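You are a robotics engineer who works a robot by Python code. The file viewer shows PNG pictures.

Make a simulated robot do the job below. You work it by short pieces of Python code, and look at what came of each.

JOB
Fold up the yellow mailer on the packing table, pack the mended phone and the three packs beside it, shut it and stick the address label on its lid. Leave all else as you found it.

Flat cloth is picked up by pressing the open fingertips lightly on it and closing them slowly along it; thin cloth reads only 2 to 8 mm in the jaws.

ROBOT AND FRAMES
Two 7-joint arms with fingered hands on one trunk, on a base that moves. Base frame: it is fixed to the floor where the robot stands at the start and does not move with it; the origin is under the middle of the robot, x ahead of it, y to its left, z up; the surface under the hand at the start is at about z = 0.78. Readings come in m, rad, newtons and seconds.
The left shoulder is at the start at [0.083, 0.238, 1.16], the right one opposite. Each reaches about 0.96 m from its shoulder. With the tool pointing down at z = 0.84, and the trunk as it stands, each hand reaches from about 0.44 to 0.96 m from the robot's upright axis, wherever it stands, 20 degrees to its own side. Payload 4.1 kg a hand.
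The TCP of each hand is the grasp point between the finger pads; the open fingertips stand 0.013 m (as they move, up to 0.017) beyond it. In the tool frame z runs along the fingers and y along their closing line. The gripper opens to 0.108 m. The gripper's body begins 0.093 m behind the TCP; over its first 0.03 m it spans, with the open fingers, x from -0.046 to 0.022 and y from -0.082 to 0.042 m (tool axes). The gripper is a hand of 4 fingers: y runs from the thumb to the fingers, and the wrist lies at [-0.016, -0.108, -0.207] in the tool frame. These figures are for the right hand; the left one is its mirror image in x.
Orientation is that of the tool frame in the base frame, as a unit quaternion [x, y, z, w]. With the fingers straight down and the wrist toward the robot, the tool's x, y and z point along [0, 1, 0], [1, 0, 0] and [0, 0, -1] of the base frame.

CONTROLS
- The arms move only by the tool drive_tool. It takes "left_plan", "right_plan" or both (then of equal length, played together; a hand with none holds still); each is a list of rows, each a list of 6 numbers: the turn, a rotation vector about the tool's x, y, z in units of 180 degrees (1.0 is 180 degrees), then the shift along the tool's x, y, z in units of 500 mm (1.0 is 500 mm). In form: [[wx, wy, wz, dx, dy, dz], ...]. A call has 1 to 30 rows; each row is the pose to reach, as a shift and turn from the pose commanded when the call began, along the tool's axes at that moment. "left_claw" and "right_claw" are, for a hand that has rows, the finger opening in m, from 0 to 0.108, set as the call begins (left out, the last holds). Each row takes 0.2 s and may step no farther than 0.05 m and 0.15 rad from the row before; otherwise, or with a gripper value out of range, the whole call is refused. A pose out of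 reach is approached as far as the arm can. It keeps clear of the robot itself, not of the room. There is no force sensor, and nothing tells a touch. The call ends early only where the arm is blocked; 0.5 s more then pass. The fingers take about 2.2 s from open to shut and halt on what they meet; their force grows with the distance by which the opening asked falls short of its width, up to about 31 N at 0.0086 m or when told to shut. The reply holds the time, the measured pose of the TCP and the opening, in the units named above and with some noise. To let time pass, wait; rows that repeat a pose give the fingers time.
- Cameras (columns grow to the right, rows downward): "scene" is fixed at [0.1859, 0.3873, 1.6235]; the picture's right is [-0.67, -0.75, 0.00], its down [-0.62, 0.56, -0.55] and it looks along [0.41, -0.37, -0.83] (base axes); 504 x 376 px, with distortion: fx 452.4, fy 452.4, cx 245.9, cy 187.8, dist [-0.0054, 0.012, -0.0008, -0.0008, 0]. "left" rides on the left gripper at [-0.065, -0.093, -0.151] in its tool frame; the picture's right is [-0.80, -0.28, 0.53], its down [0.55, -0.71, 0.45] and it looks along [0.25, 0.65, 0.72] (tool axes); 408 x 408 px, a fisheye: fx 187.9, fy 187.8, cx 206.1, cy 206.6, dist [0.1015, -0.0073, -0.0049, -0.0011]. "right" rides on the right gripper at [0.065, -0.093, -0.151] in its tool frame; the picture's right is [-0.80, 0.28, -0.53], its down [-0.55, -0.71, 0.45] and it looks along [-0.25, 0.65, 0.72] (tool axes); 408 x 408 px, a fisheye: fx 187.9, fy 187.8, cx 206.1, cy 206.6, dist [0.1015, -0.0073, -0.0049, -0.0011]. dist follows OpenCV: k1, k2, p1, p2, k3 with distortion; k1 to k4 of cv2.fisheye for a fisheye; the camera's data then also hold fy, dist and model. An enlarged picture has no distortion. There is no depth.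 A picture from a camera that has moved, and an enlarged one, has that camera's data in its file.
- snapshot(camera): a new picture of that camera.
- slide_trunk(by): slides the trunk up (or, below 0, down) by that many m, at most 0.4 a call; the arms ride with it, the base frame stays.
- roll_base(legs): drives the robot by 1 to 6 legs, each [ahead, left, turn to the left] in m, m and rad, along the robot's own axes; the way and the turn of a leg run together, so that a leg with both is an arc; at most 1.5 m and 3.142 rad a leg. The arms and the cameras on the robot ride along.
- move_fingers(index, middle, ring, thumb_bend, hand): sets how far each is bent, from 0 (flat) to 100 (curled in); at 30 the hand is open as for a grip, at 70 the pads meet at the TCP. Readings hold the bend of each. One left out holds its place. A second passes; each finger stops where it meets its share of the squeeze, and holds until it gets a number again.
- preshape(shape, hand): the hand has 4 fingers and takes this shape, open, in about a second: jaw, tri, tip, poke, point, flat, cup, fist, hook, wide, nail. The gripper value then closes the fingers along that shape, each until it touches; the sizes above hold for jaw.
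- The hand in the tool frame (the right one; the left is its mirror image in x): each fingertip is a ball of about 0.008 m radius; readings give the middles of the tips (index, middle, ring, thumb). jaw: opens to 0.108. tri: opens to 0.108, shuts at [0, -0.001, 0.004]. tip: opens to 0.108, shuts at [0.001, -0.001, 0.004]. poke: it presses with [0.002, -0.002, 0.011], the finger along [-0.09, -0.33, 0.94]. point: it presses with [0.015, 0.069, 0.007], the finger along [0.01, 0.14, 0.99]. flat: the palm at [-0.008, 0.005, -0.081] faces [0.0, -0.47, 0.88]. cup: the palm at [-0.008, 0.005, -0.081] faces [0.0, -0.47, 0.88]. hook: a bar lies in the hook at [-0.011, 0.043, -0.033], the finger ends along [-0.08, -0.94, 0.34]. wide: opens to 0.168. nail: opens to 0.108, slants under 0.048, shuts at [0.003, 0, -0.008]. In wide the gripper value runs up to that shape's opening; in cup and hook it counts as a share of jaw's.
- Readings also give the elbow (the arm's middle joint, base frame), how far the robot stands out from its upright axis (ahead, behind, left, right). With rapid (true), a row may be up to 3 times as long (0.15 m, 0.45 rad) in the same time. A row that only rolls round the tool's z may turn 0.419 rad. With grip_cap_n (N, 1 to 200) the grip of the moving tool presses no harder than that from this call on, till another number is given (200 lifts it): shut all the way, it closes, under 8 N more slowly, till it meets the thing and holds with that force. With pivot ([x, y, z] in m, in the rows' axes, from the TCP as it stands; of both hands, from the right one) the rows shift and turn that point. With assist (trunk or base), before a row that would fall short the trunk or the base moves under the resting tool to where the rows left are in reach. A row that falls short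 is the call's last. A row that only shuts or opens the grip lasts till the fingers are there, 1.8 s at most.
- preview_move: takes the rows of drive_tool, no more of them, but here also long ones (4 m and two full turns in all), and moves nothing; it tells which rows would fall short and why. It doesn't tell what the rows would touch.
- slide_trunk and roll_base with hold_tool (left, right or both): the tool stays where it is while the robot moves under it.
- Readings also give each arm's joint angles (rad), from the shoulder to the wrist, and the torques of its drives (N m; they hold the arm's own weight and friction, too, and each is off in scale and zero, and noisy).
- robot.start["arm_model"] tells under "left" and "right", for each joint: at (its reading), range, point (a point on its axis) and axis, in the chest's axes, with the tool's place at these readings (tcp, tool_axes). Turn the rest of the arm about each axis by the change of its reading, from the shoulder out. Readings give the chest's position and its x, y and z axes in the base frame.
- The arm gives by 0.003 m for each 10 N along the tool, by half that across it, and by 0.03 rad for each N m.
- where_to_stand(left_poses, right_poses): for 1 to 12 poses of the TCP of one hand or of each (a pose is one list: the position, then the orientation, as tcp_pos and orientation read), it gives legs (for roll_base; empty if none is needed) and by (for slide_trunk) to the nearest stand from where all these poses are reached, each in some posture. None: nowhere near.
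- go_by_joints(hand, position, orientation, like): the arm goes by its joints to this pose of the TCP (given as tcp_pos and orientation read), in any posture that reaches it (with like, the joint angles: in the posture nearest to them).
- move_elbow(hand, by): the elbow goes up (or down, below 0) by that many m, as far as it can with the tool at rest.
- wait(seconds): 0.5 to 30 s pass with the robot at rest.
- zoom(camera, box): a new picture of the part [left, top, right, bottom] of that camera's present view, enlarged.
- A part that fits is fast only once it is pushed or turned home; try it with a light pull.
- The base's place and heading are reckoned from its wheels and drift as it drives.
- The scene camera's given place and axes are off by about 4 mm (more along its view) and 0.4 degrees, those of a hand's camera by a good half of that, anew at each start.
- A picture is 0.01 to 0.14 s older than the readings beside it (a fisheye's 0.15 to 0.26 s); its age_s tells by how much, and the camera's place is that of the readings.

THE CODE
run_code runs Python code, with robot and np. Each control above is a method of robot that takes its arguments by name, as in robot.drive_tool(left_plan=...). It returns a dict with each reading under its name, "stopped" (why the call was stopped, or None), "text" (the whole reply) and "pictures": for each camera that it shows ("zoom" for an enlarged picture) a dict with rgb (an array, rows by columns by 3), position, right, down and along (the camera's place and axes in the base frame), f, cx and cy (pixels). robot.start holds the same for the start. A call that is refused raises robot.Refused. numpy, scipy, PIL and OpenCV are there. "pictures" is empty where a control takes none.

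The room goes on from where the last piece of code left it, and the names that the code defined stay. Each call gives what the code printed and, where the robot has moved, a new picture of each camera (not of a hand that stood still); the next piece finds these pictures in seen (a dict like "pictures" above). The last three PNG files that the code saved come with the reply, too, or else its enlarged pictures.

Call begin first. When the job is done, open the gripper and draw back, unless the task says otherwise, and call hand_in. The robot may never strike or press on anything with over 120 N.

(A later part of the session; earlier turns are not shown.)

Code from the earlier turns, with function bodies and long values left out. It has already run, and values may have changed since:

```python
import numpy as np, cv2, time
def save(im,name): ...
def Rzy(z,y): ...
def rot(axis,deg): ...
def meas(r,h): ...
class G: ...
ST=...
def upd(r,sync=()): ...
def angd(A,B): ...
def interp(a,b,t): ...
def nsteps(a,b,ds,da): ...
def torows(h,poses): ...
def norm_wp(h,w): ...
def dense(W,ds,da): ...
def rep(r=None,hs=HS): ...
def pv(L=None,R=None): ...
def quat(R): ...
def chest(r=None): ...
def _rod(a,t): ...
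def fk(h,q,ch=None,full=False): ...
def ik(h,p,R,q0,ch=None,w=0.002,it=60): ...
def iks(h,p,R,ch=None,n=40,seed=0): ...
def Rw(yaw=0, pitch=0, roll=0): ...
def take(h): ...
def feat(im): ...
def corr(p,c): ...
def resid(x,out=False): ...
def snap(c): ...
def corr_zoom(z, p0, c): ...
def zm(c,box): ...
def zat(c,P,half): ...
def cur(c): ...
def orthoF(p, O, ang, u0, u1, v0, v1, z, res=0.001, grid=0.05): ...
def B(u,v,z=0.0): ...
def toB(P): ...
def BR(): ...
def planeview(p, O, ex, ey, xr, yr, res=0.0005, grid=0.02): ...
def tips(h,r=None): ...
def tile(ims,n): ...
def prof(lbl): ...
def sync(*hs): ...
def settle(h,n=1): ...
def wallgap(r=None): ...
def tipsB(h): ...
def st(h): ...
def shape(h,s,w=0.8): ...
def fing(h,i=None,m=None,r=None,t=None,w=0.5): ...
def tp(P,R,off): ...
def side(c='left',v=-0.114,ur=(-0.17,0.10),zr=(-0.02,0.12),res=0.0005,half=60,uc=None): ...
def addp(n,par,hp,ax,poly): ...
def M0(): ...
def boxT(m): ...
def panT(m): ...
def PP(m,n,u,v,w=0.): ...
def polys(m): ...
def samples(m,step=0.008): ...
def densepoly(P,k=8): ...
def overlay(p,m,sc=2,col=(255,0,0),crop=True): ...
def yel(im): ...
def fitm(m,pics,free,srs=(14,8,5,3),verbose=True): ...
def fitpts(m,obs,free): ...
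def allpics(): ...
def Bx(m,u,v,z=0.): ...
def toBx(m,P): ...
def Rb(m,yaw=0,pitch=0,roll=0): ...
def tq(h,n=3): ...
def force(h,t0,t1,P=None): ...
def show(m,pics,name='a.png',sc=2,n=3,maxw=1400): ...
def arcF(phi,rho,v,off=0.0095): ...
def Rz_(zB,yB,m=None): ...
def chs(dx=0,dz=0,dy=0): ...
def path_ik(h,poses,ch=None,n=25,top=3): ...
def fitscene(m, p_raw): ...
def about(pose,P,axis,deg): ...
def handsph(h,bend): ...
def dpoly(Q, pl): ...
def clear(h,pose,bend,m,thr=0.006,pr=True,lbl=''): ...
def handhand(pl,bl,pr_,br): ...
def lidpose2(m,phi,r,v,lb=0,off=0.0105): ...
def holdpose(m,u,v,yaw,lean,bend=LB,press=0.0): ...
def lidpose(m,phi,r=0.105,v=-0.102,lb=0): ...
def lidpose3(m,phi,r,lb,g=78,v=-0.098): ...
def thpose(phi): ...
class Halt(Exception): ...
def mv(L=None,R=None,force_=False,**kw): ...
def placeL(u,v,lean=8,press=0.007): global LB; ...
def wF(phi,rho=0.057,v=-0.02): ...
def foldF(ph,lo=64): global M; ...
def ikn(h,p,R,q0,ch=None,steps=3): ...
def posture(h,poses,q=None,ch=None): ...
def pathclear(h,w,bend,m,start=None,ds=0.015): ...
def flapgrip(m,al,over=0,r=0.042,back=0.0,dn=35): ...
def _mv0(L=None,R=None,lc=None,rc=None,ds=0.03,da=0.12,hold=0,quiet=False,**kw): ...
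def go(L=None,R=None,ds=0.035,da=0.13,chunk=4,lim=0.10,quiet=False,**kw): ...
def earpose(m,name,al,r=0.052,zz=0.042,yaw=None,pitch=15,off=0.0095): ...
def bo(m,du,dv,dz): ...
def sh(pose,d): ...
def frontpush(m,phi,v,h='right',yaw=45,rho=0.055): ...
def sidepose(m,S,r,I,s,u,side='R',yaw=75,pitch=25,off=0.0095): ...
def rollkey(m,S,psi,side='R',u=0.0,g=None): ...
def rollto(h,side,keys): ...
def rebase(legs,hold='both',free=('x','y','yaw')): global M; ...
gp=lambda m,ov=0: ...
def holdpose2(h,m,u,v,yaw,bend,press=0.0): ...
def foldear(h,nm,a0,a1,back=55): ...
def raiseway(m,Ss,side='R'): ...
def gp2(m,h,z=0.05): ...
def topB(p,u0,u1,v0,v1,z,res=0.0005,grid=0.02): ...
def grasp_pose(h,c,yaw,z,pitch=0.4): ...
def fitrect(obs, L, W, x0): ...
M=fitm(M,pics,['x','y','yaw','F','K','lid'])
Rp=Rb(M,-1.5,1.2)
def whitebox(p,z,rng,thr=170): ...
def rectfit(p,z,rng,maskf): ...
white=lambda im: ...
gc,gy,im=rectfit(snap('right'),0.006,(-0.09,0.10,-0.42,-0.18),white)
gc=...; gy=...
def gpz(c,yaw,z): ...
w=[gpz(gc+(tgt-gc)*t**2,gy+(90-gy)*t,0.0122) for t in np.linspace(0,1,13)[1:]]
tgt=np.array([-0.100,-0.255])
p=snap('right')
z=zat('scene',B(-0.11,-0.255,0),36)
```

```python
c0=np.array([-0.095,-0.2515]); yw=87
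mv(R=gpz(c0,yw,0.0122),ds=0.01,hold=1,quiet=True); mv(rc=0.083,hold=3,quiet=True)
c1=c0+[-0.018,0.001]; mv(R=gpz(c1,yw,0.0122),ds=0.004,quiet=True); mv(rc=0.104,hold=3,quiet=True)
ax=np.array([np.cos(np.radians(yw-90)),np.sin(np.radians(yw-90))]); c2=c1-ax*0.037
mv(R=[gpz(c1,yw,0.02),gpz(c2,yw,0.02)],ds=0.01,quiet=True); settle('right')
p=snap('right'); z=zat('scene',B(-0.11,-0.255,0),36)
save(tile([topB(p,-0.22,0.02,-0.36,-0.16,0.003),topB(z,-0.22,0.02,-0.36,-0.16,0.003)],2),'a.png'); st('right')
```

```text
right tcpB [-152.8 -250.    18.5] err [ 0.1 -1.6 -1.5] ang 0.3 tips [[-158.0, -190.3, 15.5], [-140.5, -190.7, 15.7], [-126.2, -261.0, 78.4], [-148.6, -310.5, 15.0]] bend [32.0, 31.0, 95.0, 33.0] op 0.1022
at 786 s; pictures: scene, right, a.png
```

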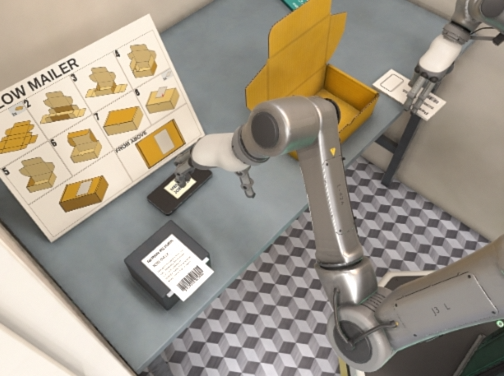

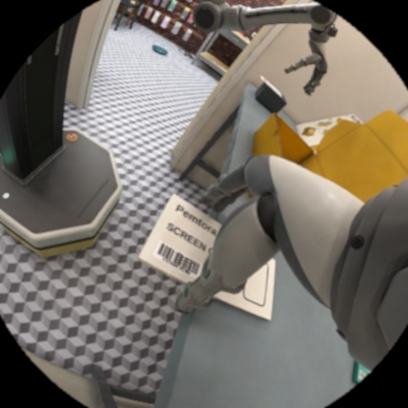

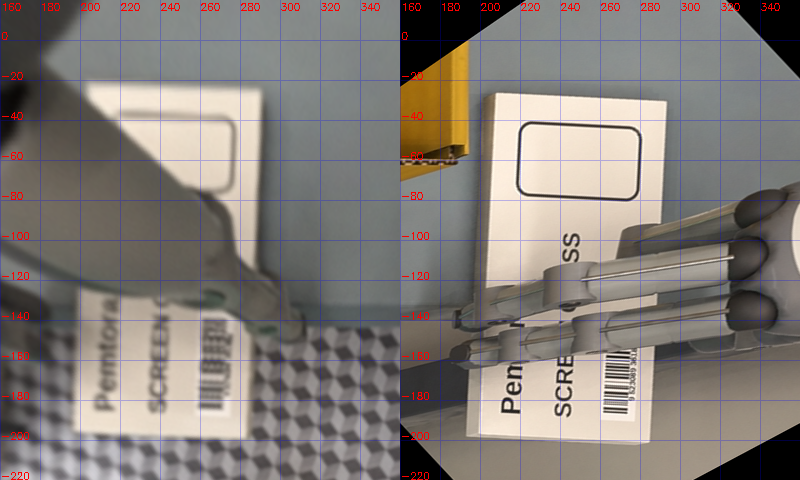

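```python
c2=np.array([-0.1525,-0.243]); g=gpz(c2,87,0.0062)
mv(R=sh(g,[0,0,0.012]),quiet=True); t0=tq('right',2); mv(R=g,ds=0.004,hold=1,quiet=True); st('right'); print(force('right',t0,tq('right',1)))
mv(rc=0.0,hold=4,grip_cap_n=10,quiet=True); st('right')
mv(R=sh(g,[0,0,0.012]),ds=0.004,hold=1,quiet=True); st('right')
if ST.last['right_opening']>0.076:
    mv(R=sh(g,bo(M0(),0.08,0,0.014)),ds=0.015,hold=1,quiet=True); st('right')
z=zat('scene',ST.cmd['right'][0],36); save(cv2.resize(z['rgb'],None,fx=1.5,fy=1.5,interpolation=cv2.INTER_CUBIC),'a.png')
```

```text
right tcpB [-158.6 -244.4    6. ] err [-3.1 -1.6 -0.2] ang 0.3 tips [[-163.8, -184.8, 3.0], [-146.2, -185.1, 3.2], [-132.0, -255.5, 65.9], [-154.3, -305.0, 2.5]] bend [32.0, 31.0, 95.0, 33.0] op 0.1022
[-0.   0.1 -0.2]
right tcpB [-158.5 -244.     6.2] err [-3.  -1.1  0. ] ang 0.3 tips [[-164.8, -191.7, 2.5], [-147.1, -194.3, 3.6], [-132.4, -253.1, 76.7], [-156.3, -291.0, 2.1]] bend [38.0, 38.0, 100.0, 41.0] op 0.0832
right tcpB [-157.3 -244.2   17.6] err [-1.8 -1.3 -0.6] ang 0.3 tips [[-163.6, -191.9, 13.9], [-146.0, -194.5, 15.0], [-131.4, -250.8, 88.1], [-155.1, -291.2, 13.5]] bend [38.0, 38.0, 100.0, 41.0] op 0.0837
right tcpB [ -75.9 -242.9   19. ] err [-0.4 -0.1 -1.2] ang 0.3 tips [[-82.2, -190.7, 15.3], [-63.8, -191.9, 16.6], [-50.0, -249.6, 89.5], [-73.7, -289.9, 14.9]] bend [38.0, 38.0, 100.0, 41.0] op 0.0839
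at 795 s; pictures: scene, right, a.png
```

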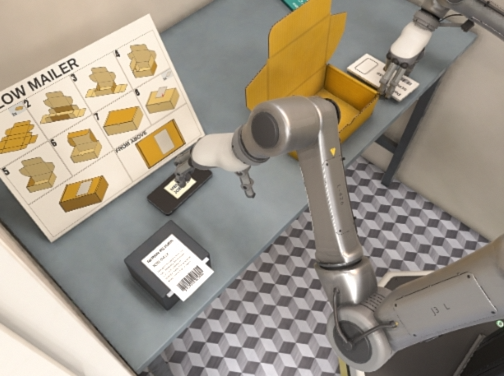

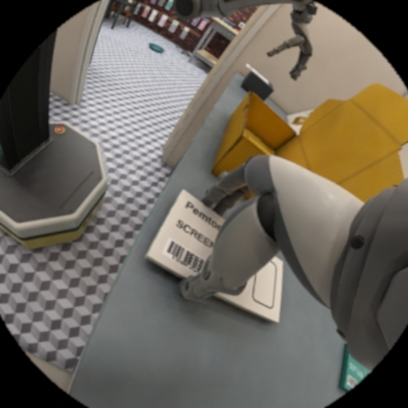

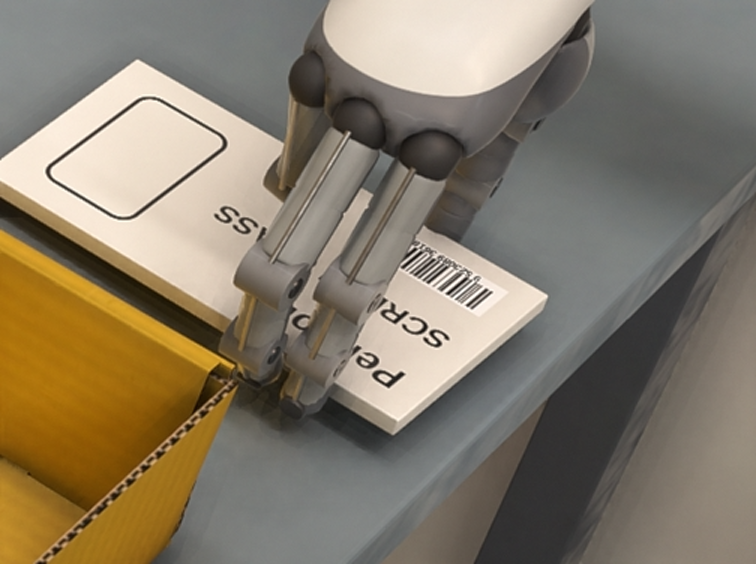

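```python
go(R=(B(-0.03,-0.245,0.03),Rw(0,1.2)),ds=0.015,da=0.09,quiet=True); upd(robot.wait(seconds=0.5)); st('right')
z=zat('scene',B(-0.03,-0.29,0.03),36); p=snap('right')
save(tile([topB(p,-0.11,0.06,-0.41,-0.17,0.03),topB(z,-0.11,0.06,-0.41,-0.17,0.03),z['rgb']],3),'a.png')
```

```text
right tcpB [ -30.8 -246.3   29.3] err [-0.8 -1.3 -0.7] ang 0.3 tips [[18.9, -236.5, 26.5], [19.8, -254.6, 25.6], [-36.0, -272.4, 99.9], [-77.4, -251.1, 25.5]] bend [39.0, 38.0, 100.0, 41.0] op 0.0811
at 802 s; pictures: scene, right, a.png
```

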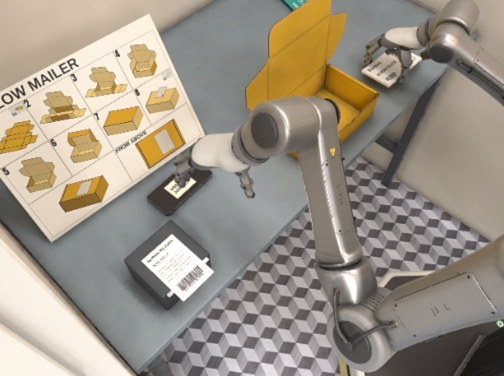

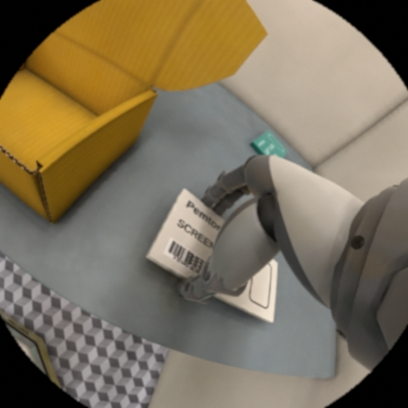

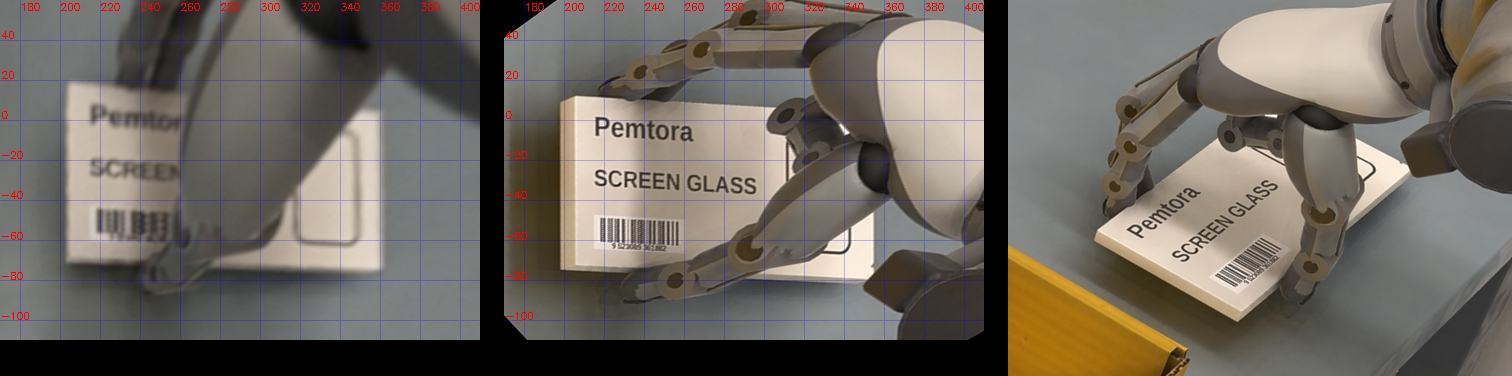

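```python
def glassfit():
    z=zm('right',[125,165,305,345]); return z
za=glassfit()
mv(rc=0.0,hold=2,grip_cap_n=18,quiet=True); st('right')
mv(R=(B(-0.03,-0.245,0.06),None),ds=0.008,hold=2,quiet=True); upd(robot.wait(seconds=2)); st('right'); zb=glassfit()
save(np.hstack([cv2.resize(np.dstack([za['rgb'][...,1],zb['rgb'][...,1],zb['rgb'][...,1]]),None,fx=1.6,fy=1.6),cv2.resize(zb['rgb'],None,fx=1.6,fy=1.6)]),'a.png')
```

```text
right tcpB [ -30.8 -246.3   29.3] err [-0.8 -1.3 -0.7] ang 0.3 tips [[17.9, -236.4, 25.5], [18.1, -255.5, 26.5], [-36.0, -272.4, 99.9], [-76.7, -251.3, 25.2]] bend [39.0, 39.0, 100.0, 45.0] op 0.0775
right tcpB [ -32.2 -246.1   58.4] err [-2.2 -1.1 -1.6] ang 0.3 tips [[16.5, -236.3, 54.6], [16.7, -255.4, 55.6], [-37.4, -272.3, 129.0], [-78.1, -251.2, 54.3]] bend [39.0, 39.0, 100.0, 45.0] op 0.0773
at 806 s; pictures: scene, right, a.png
```

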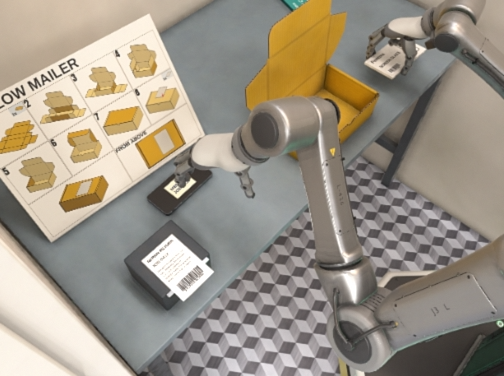

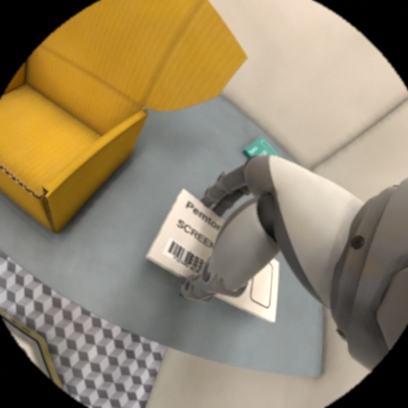

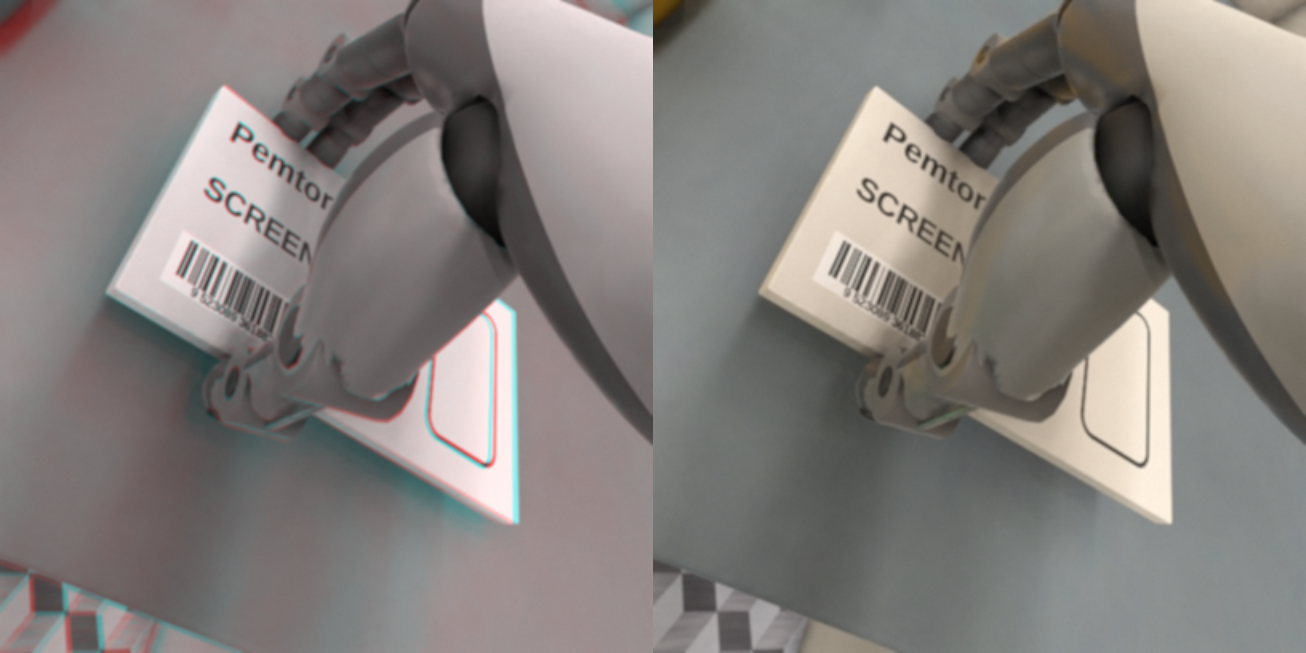

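```python
Rp=Rb(M,1.0,1.2,-3)
w=[(Bx(M,-0.018,-0.24,0.125),Rp),(Bx(M,-0.015,0.0425,0.125),Rp),(Bx(M,0.001,0.0425,0.115),Rp)]
print(Rp@[-1,0,0]); go(R=w,ds=0.02,chunk=6); settle('right'); st('right')
pics=allpics(); M=fitm(M,pics,['x','y','yaw','F','K','lid'])
z=zat('left',Bx(M,0,0,0.08),60); save(tile([overlay(z,M,1.6,crop=False),cv2.resize(pics[2]['rgb'],None,fx=1.6,fy=1.6)],2),'a.png')
```

```text
[ 0.0942 -0.9942  0.0523]
right p [ 0.6098 -0.2105  0.8957] err_mm [-0.6 -1.8  0.7] ang 0.3 open 0.077 q [ 0.63  0.2  -0.98  1.84  0.01 -1.72  1.12] elb [ 0.37 -0.51  0.98]
wallgap {'left': 0.216, 'right': 0.287}
right tcpB [ -8.8  46.6 114.5] err [-0.5  0.5 -0.5] ang 0.1 tips [[39.9, 56.8, 110.2], [39.9, 39.5, 112.9], [-13.6, 24.0, 186.3], [-54.5, 41.0, 110.7]] bend [39.0, 39.0, 100.0, 45.0] op 0.0771
{'x': -10.2, 'y': 2.3, 'yaw': -0.2, 'F': 86.0, 'K': 81.6, 'lid': 4.8} n 383 med 0.47
at 814 s; pictures: scene, right, a.png
```

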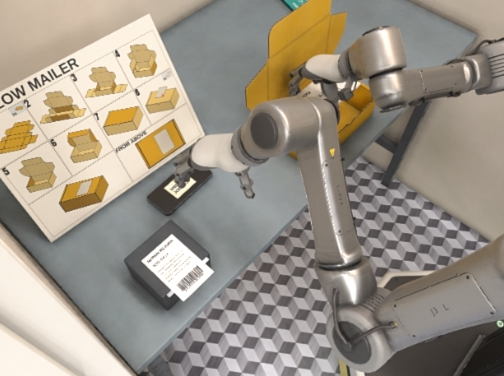

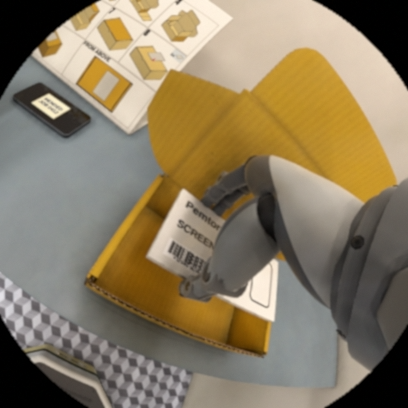

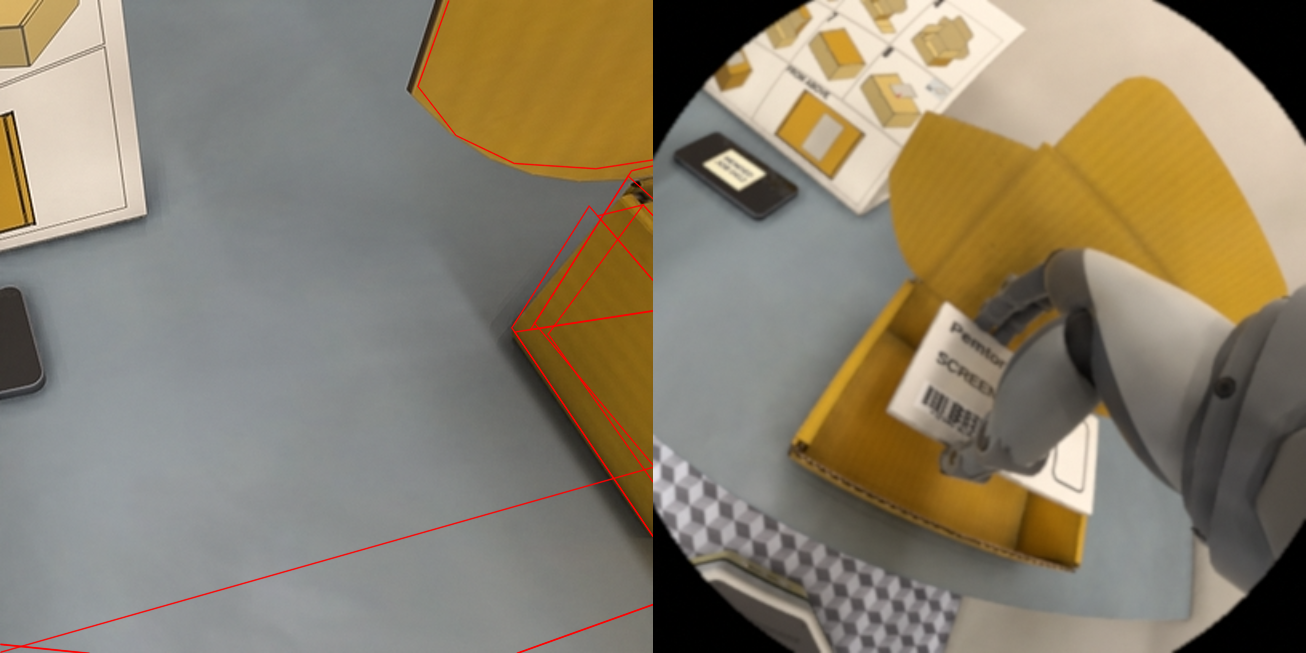

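```python
M.update(SL=89,SR=89,IL=91,IR=91,K=85,lid=1,dL=0,dR=0)
mv(R=(Bx(M,0.002,0.0425,0.035),Rp),ds=0.012,quiet=True); t0=tq('right',2)
Rp=Rb(M,1.0,1.2,-1); mv(R=(Bx(M,0.002,0.0425,0.0158),Rp),ds=0.005,hold=1,quiet=True); st('right'); print(force('right',t0,tq('right',1)))
mv(rc=0.095,hold=4,quiet=True); st('right')
mv(R=(Bx(M,0.0,0.0425,0.12),Rp),ds=0.012,quiet=True); upd(robot.wait(seconds=0.5))
p=snap('right'); save(topB(p,-0.11,0.10,-0.14,0.15,0.009),'a.png')
```

```text
right tcpB [-9.3 45.5 16. ] err [-1.2  0.6  0.2] ang 0.2 tips [[39.3, 56.0, 11.9], [39.4, 38.6, 14.0], [-13.8, 20.5, 87.0], [-55.0, 39.7, 12.2]] bend [39.0, 39.0, 100.0, 45.0] op 0.0776
[1.4 0.2 0.7]
right tcpB [-9.3 45.5 15.8] err [-1.2  0.6 -0. ] ang 0.3 tips [[46.4, 54.7, 12.8], [46.4, 37.9, 12.5], [-17.5, 19.8, 76.4], [-64.0, 37.8, 11.4]] bend [34.0, 35.0, 95.0, 35.0] op 0.0963
at 824 s; pictures: scene, right, a.png
```

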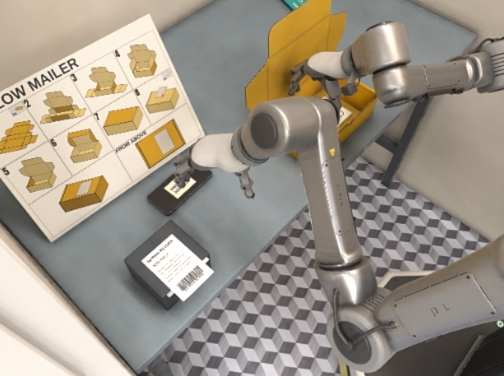

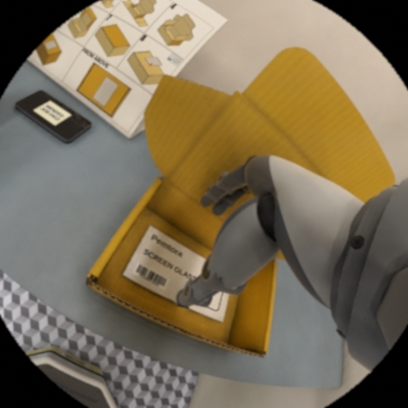

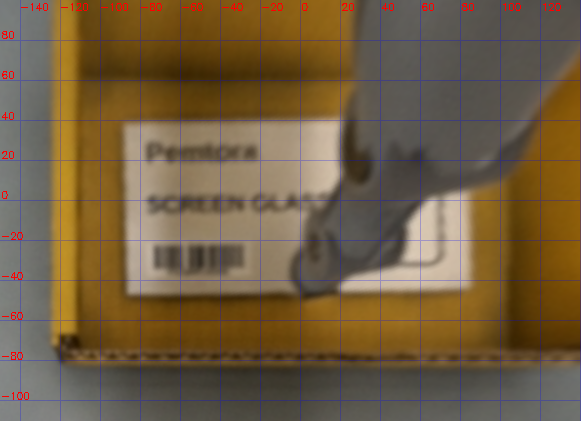

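```python
go(R=[(Bx(M,-0.02,0.0,0.13),Rw(10,5)),(B(0.0,-0.26,0.13),Rw(30,5))],quiet=True)
shape('left','tri',0.8)
dark=lambda im:(im.mean(2)<75)|((im[...,0]>190)&(im[...,2]<im[...,0]-25))
z=zat('left',B(0.105,0.355,0.005),55); pc,py,im=rectfit(z,0.0085,(0.04,0.16,0.26,0.45),dark)
z2=zat('scene',B(0.105,0.355,0.005),36); pc2,py2,im2=rectfit(z2,0.0085,(0.04,0.16,0.26,0.45),dark)
z3=zat('scene',B(0.07,0.41,0.004),12)
save(tile([im,im2,planeview(z3,B(0.0675,0.40,0),bo(dict(yaw=3),0,-1,0),[0,0,1],(-0.035,0.015),(-0.008,0.016),0.0001,0.002)],3),'a.png')
```

```text
WALLGAP {'left': 0.214, 'right': 0.036}
WALLGAP {'left': 0.215, 'right': 0.016}
centre [0.1044 0.3581] yaw 3.0 size 0.1442 0.0678
centre [0.1044 0.3773] yaw 2.6 size 0.1011 0.0676
at 831 s; pictures: scene, right, a.png
```

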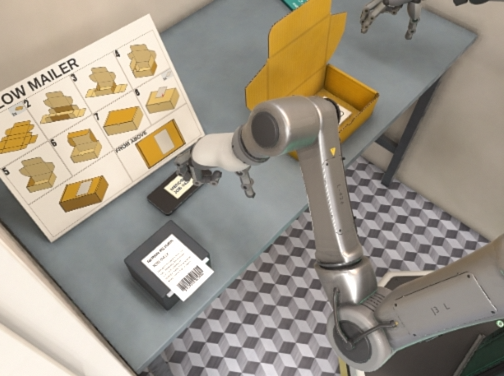

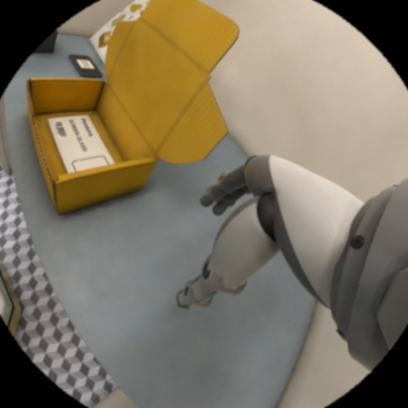

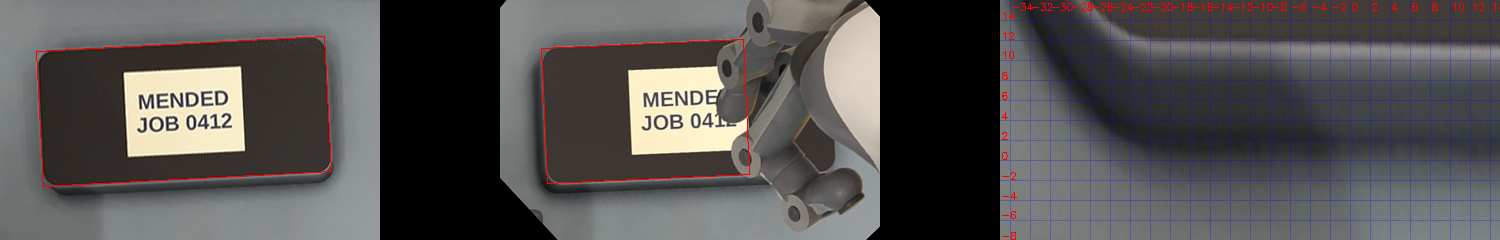

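```python
upd(robot.move_elbow(hand='right',by=-0.05))
print(wallgap())
import inspect
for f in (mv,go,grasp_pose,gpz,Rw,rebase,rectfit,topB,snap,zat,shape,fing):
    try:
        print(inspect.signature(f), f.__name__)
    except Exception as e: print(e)
import os
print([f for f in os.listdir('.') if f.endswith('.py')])
```

```text
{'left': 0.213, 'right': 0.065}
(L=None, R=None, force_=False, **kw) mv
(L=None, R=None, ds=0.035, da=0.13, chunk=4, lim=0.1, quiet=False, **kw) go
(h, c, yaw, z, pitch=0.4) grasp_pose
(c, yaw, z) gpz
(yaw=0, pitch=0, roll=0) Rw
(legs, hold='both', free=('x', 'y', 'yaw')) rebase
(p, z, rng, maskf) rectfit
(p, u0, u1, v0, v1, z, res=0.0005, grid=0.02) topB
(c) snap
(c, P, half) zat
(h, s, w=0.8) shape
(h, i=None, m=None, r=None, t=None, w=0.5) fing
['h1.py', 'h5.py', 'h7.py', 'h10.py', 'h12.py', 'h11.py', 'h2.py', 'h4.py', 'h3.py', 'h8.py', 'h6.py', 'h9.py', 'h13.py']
at 832 s; pictures: scene
```

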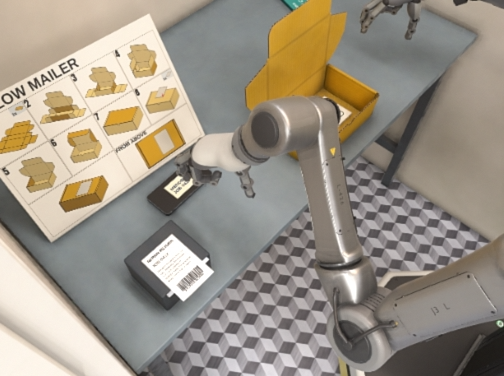

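```python
st('left'); st('right'); rep()
pl=snap('left'); ps=snap('scene')
save(tile([cv2.resize(pl['rgb'],None,fx=1.7,fy=1.7),topB(pl,-0.14,0.2,0.25,0.66,0.009,res=0.0006)],2),'a.png')
```

```text
left tcpB [-31.3 361.3 166.1] err [ 1.6 -0.4 -0.8] ang 0.2 tips [[28.9, 379.6, 161.5], [19.9, 395.0, 161.9], [-50.5, 383.4, 224.8], [-89.3, 341.7, 163.8]] bend [30.0, 30.0, 95.0, 31.0] op 0.1045
right tcpB [   1.9 -260.6  129.3] err [ 1.9 -0.6 -0.7] ang 0.4 tips [[46.2, -225.4, 130.2], [54.3, -240.1, 129.5], [4.4, -290.3, 188.5], [-41.9, -293.5, 121.1]] bend [34.0, 35.0, 95.0, 35.0] op 0.0962
left p [0.5606 0.1034 0.9461] err_mm [ 1.6 -0.3 -0.8] ang 0.2 open 0.1045 q [ 0.25  0.36 -0.16  2.16 -0.   -1.83  0.7 ] elb [0.2  0.1  0.94]
right p [ 0.6468 -0.5134  0.9093] err_mm [ 2.  -0.5 -0.7] ang 0.4 open 0.0962 q [ 0.25  0.75 -0.32  2.07  0.75 -1.2   0.15] elb [ 0.26 -0.75  1.  ]
at 832 s; pictures: a.png
```

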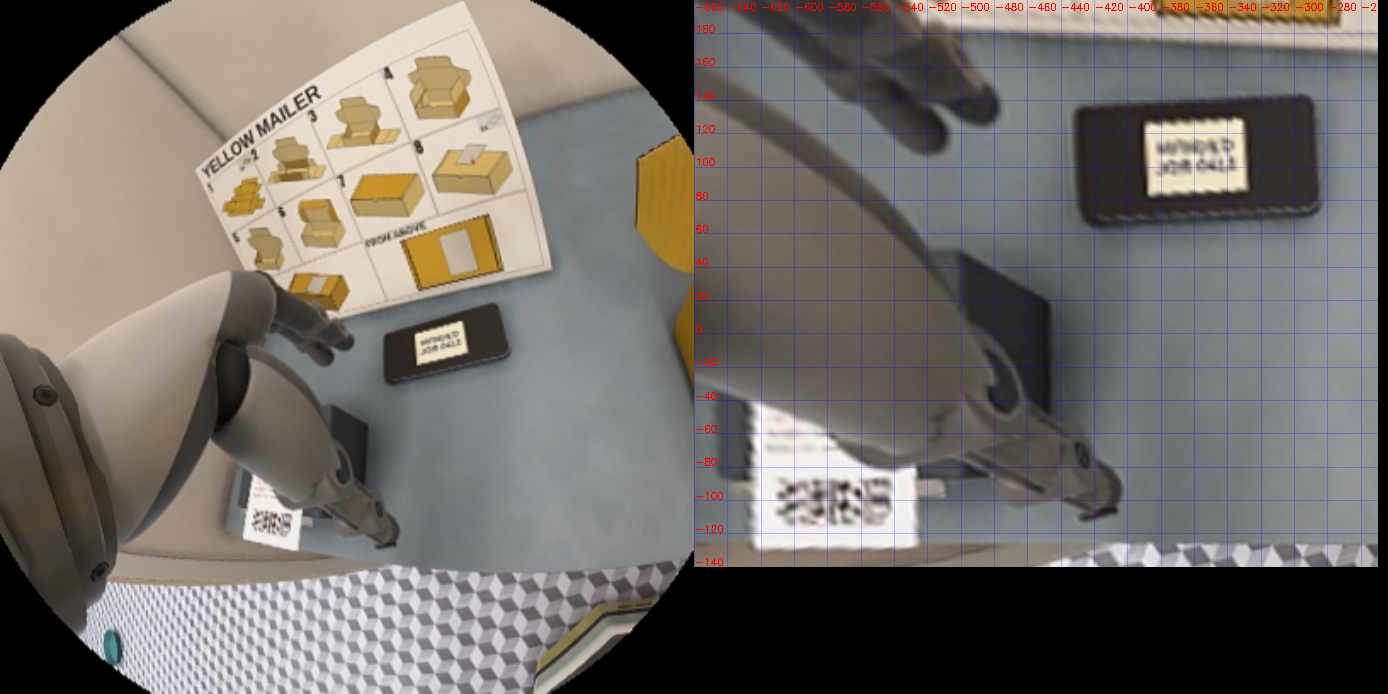

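```python
def gpl(c,yaw,z): R=Rw(yaw,1.0); return (B(c[0],c[1],z)-R[:,0]*0.003,R)
cP=np.array([0.1044,0.358]); yP=3.0
print(posture('left',[gpl(cP,yP,0.09),gpl(cP,yP,0.0125)]))
mv(L=[gpl((0.06,0.358),yP,0.12),gpl(cP,yP,0.06)],lc=0.084,grip_cap_n=20,hold=2)
settle('left'); st('left')
pl=snap('left')
z=zat('left',B(cP[0],cP[1],0.01),70)
c,y,im=rectfit(pl,0.009,(0.05,0.165,0.26,0.45),dark)
save(tile([cv2.resize(z['rgb'],(700,700)),im],2),'a.png')
```

```text
{'err': 0.0002, 'mg': 0.69, 'j': 6, 'q4max': 1.64, 'q4min': 1.48, 'wr': 0.67, 'gap': 0.2, 'qend': [0.37, 0.4, -0.26, 1.48, 0.23, -1.12, 0.41]}
left p [0.6963 0.1044 0.8388] err_mm [-0.2 -4.3 -1.2] ang 0.2 open 0.0855 q [ 0.39  0.4  -0.21  1.6   0.24 -1.25  0.39] elb [0.25 0.11 0.96]
WALLGAP {'left': 0.209, 'right': 0.065}
WALLGAP {'left': 0.206, 'right': 0.065}
left tcpB [106.6 357.   59.9] err [ 2.   2.  -0.1] ang 0.2 tips [[156.9, 350.7, 56.9], [156.1, 369.3, 57.0], [95.9, 382.8, 119.6], [56.7, 360.3, 55.3]] bend [39.0, 39.0, 95.0, 38.0] op 0.0855
centre [0.0893 0.4055] yaw 0.0 size 0.089 0.0775
at 834 s; pictures: scene, left, a.png
```

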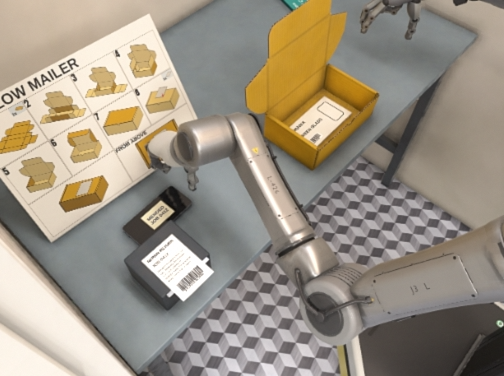

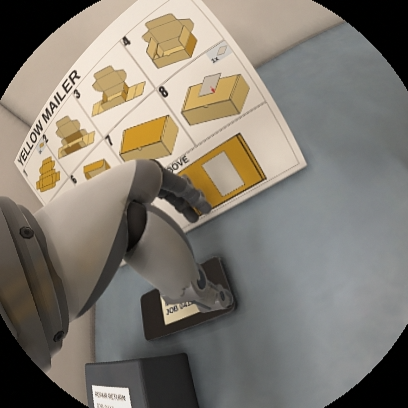

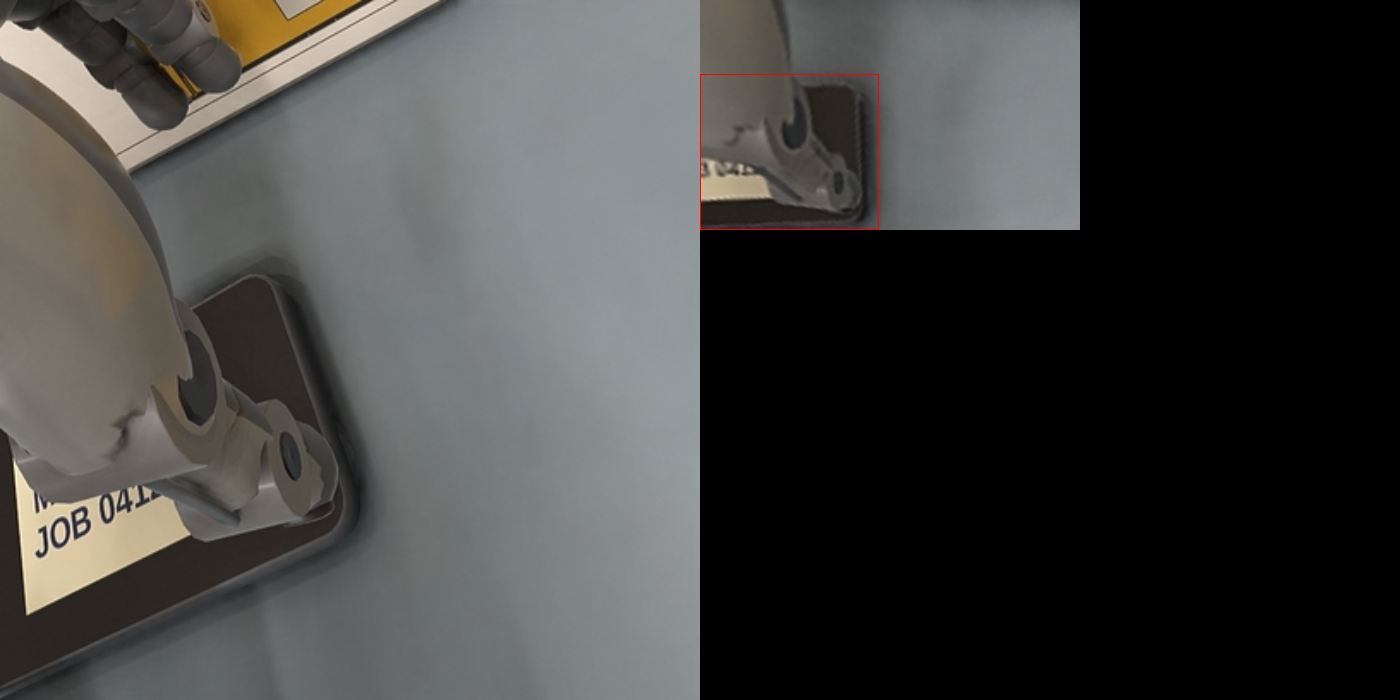

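```python
mv(L=[gpl((0.06,0.40),yP,0.11),(B(-0.03,0.42,0.17),Rw(25,0))],hold=1)
pl=snap('left'); ps=snap('scene')
upd(robot.wait(seconds=2))
pl2=snap('left')
for p in (pl,pl2):
    c,y,im=rectfit(p,0.009,(0.045,0.165,0.3,0.56),dark)
save(tile([topB(pl2,-0.14,0.2,0.25,0.66,0.009,res=0.0006),topB(ps,-0.14,0.2,0.25,0.66,0.009,res=0.0006),im],2),'a.png')
```

```text
left p [0.5581 0.1659 0.9509] err_mm [1.3 3.9 0.9] ang 0.3 open 0.0855 q [ 0.23  0.46 -0.04  2.13  0.13 -1.77  0.64] elb [0.19 0.14 0.95]
WALLGAP {'left': 0.176, 'right': 0.065}
centre [0.0799 0.4655] yaw 2.0 size 0.1912 0.073
centre [0.0808 0.4654] yaw 1.5 size 0.1908 0.0734
at 838 s; pictures: scene, left, a.png
```

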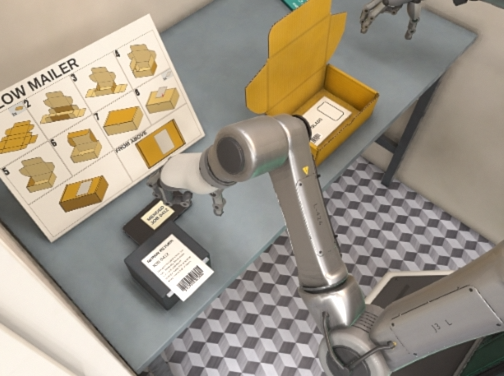

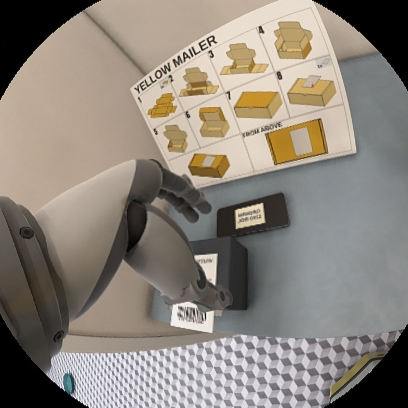

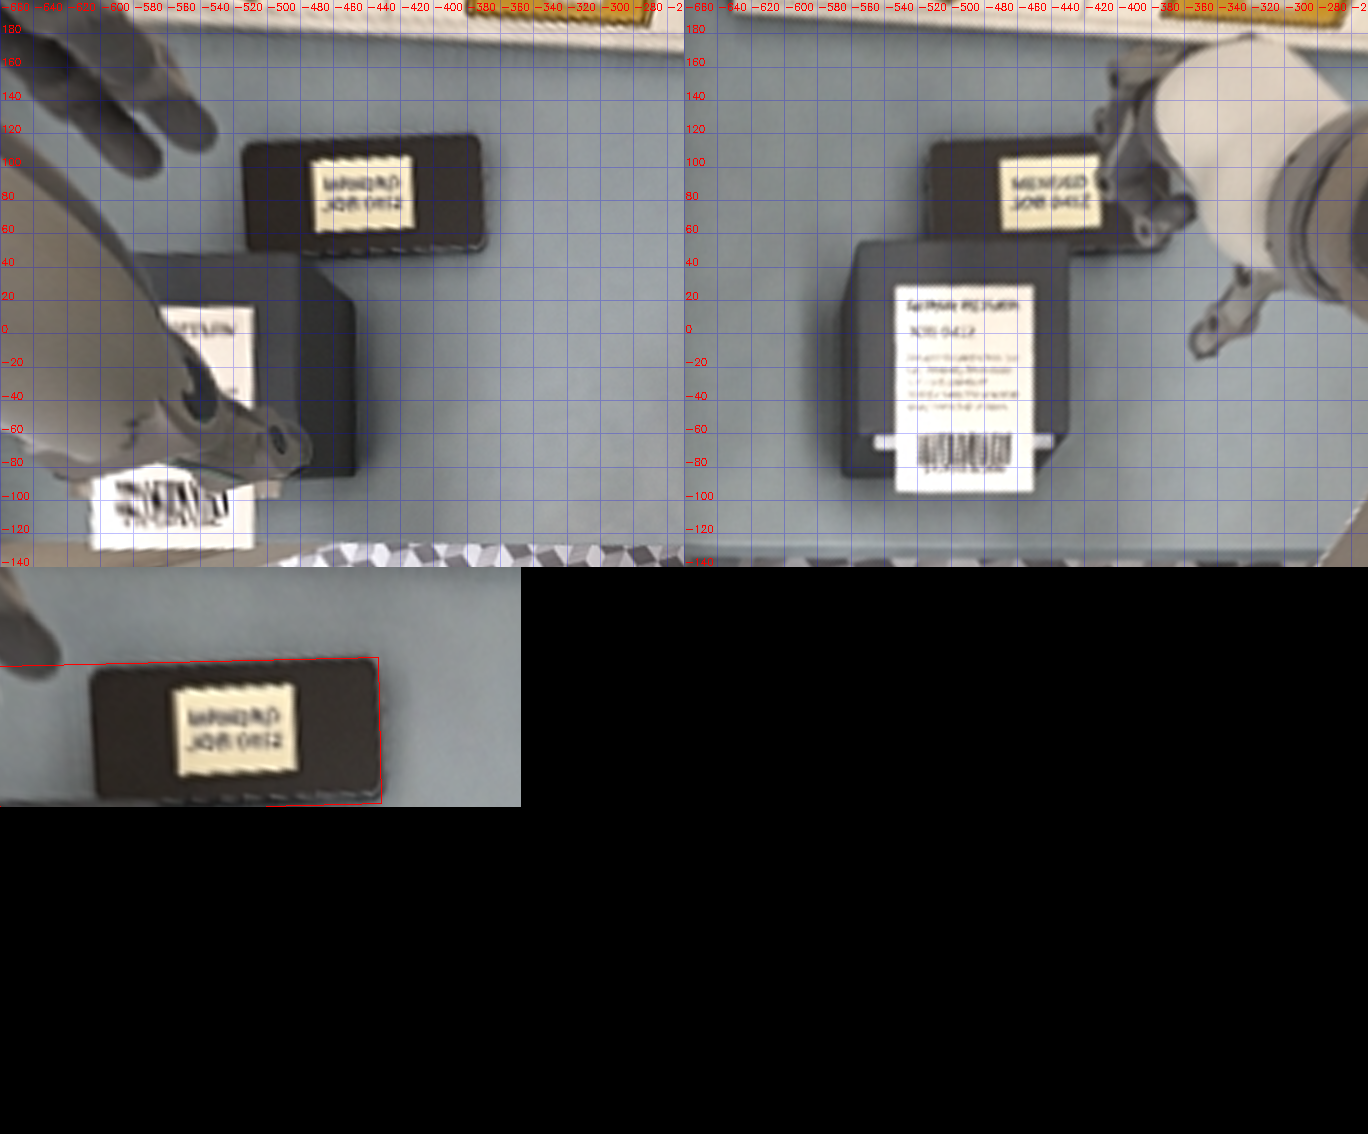

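```python
cP=np.array([0.0845,0.415]); yP=2.0
mv(L=[gpl((0.06,0.40),yP,0.11),gpl(cP,yP,0.05)],hold=1,quiet=True)
settle('left'); st('left')
pl=snap('left'); ps=snap('scene')
im=topB(pl,0.0,0.2,0.3,0.56,0.009,res=0.0004)
z=zat('left',B(cP[0],cP[1],0.01),70)
save(tile([cv2.resize(z['rgb'],(650,650)),im],2),'a.png')
```

```text
WALLGAP {'left': 0.171, 'right': 0.062}
WALLGAP {'left': 0.176, 'right': 0.064}
left tcpB [ 86.6 412.7  50.1] err [2.  0.7 0.1] ang 0.3 tips [[136.8, 405.5, 47.2], [136.3, 424.1, 47.4], [76.2, 438.7, 109.7], [36.8, 417.0, 45.4]] bend [39.0, 39.0, 95.0, 38.0] op 0.0855
at 841 s; pictures: scene, left, a.png
```

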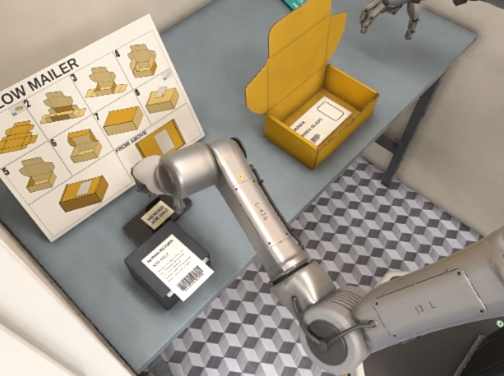

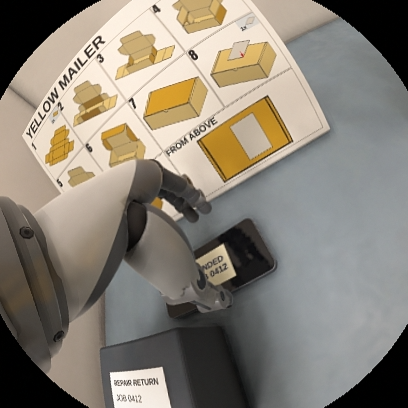

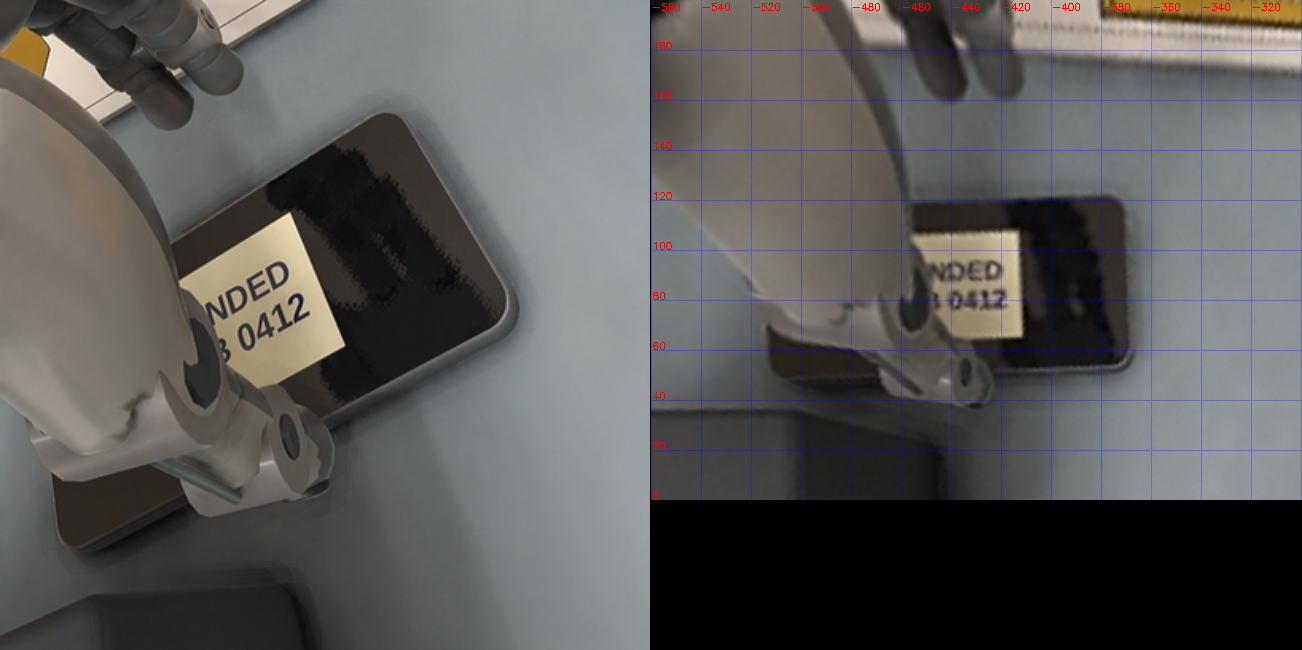

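```python
cP=np.array([0.0855,0.421])
mv(L=[gpl(cP,yP,0.025)],quiet=True); mv(L=[gpl(cP,yP,0.0115)],ds=0.006,hold=1,quiet=True); st('left')
mv(lc=0.0,grip_cap_n=15,hold=2,quiet=True); st('left')
z=zat('left',B(cP[0],cP[1],0.01),70)
save(z['rgb'],'a.png')
```

```text
WALLGAP {'left': 0.18, 'right': 0.064}
WALLGAP {'left': 0.183, 'right': 0.064}
left tcpB [ 86.7 418.3  12.9] err [1.1 0.3 1.4] ang 0.2 tips [[137.0, 411.0, 9.9], [136.5, 429.6, 10.0], [76.6, 444.5, 72.5], [37.0, 422.6, 8.3]] bend [39.0, 39.0, 95.0, 38.0] op 0.0855
WALLGAP {'left': 0.183, 'right': 0.064}
left tcpB [ 87.  418.4  13.4] err [1.4 0.4 1.9] ang 0.2 tips [[126.3, 411.0, 10.4], [124.4, 429.4, 10.1], [76.5, 444.5, 78.2], [44.1, 421.9, 9.4]] bend [47.0, 47.0, 98.0, 45.0] op 0.0649
at 844 s; pictures: scene, left, a.png
```

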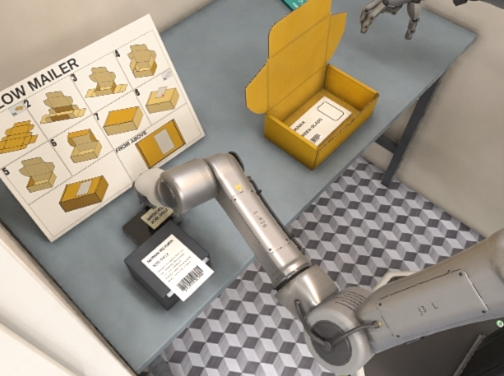

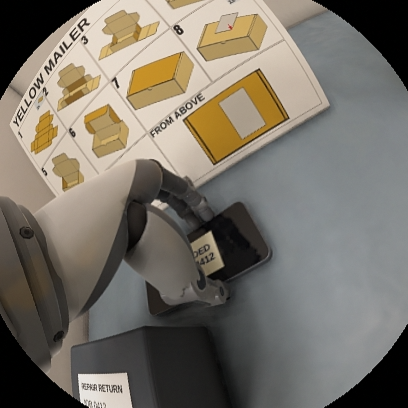

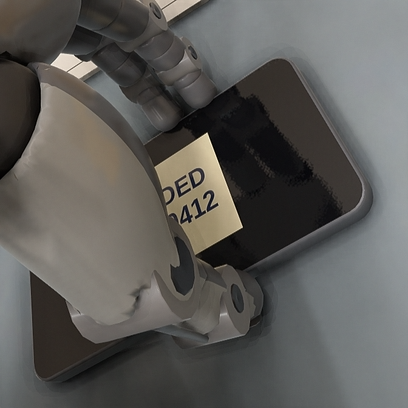

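```python
upd(robot.move_elbow(hand='right',by=-0.025))
mv(L=[gpl((0.0855,0.36),yP,0.0135),gpl((0.06,0.31),yP,0.0135)],ds=0.012,hold=1,quiet=True); st('left')
pl=snap('left')
im=topB(pl,-0.02,0.16,0.2,0.46,0.009,res=0.0004)
save(im,'a.png')
```

```text
left tcpB [ 62.5 305.8  19.5] err [ 2.4 -1.2  6. ] ang 0.5 tips [[93.4, 298.0, 16.3], [96.3, 315.6, 16.1], [56.2, 334.1, 90.9], [28.1, 308.4, 16.0]] bend [53.0, 51.0, 100.0, 52.0] op 0.0511
at 848 s; pictures: scene, left, a.png
```

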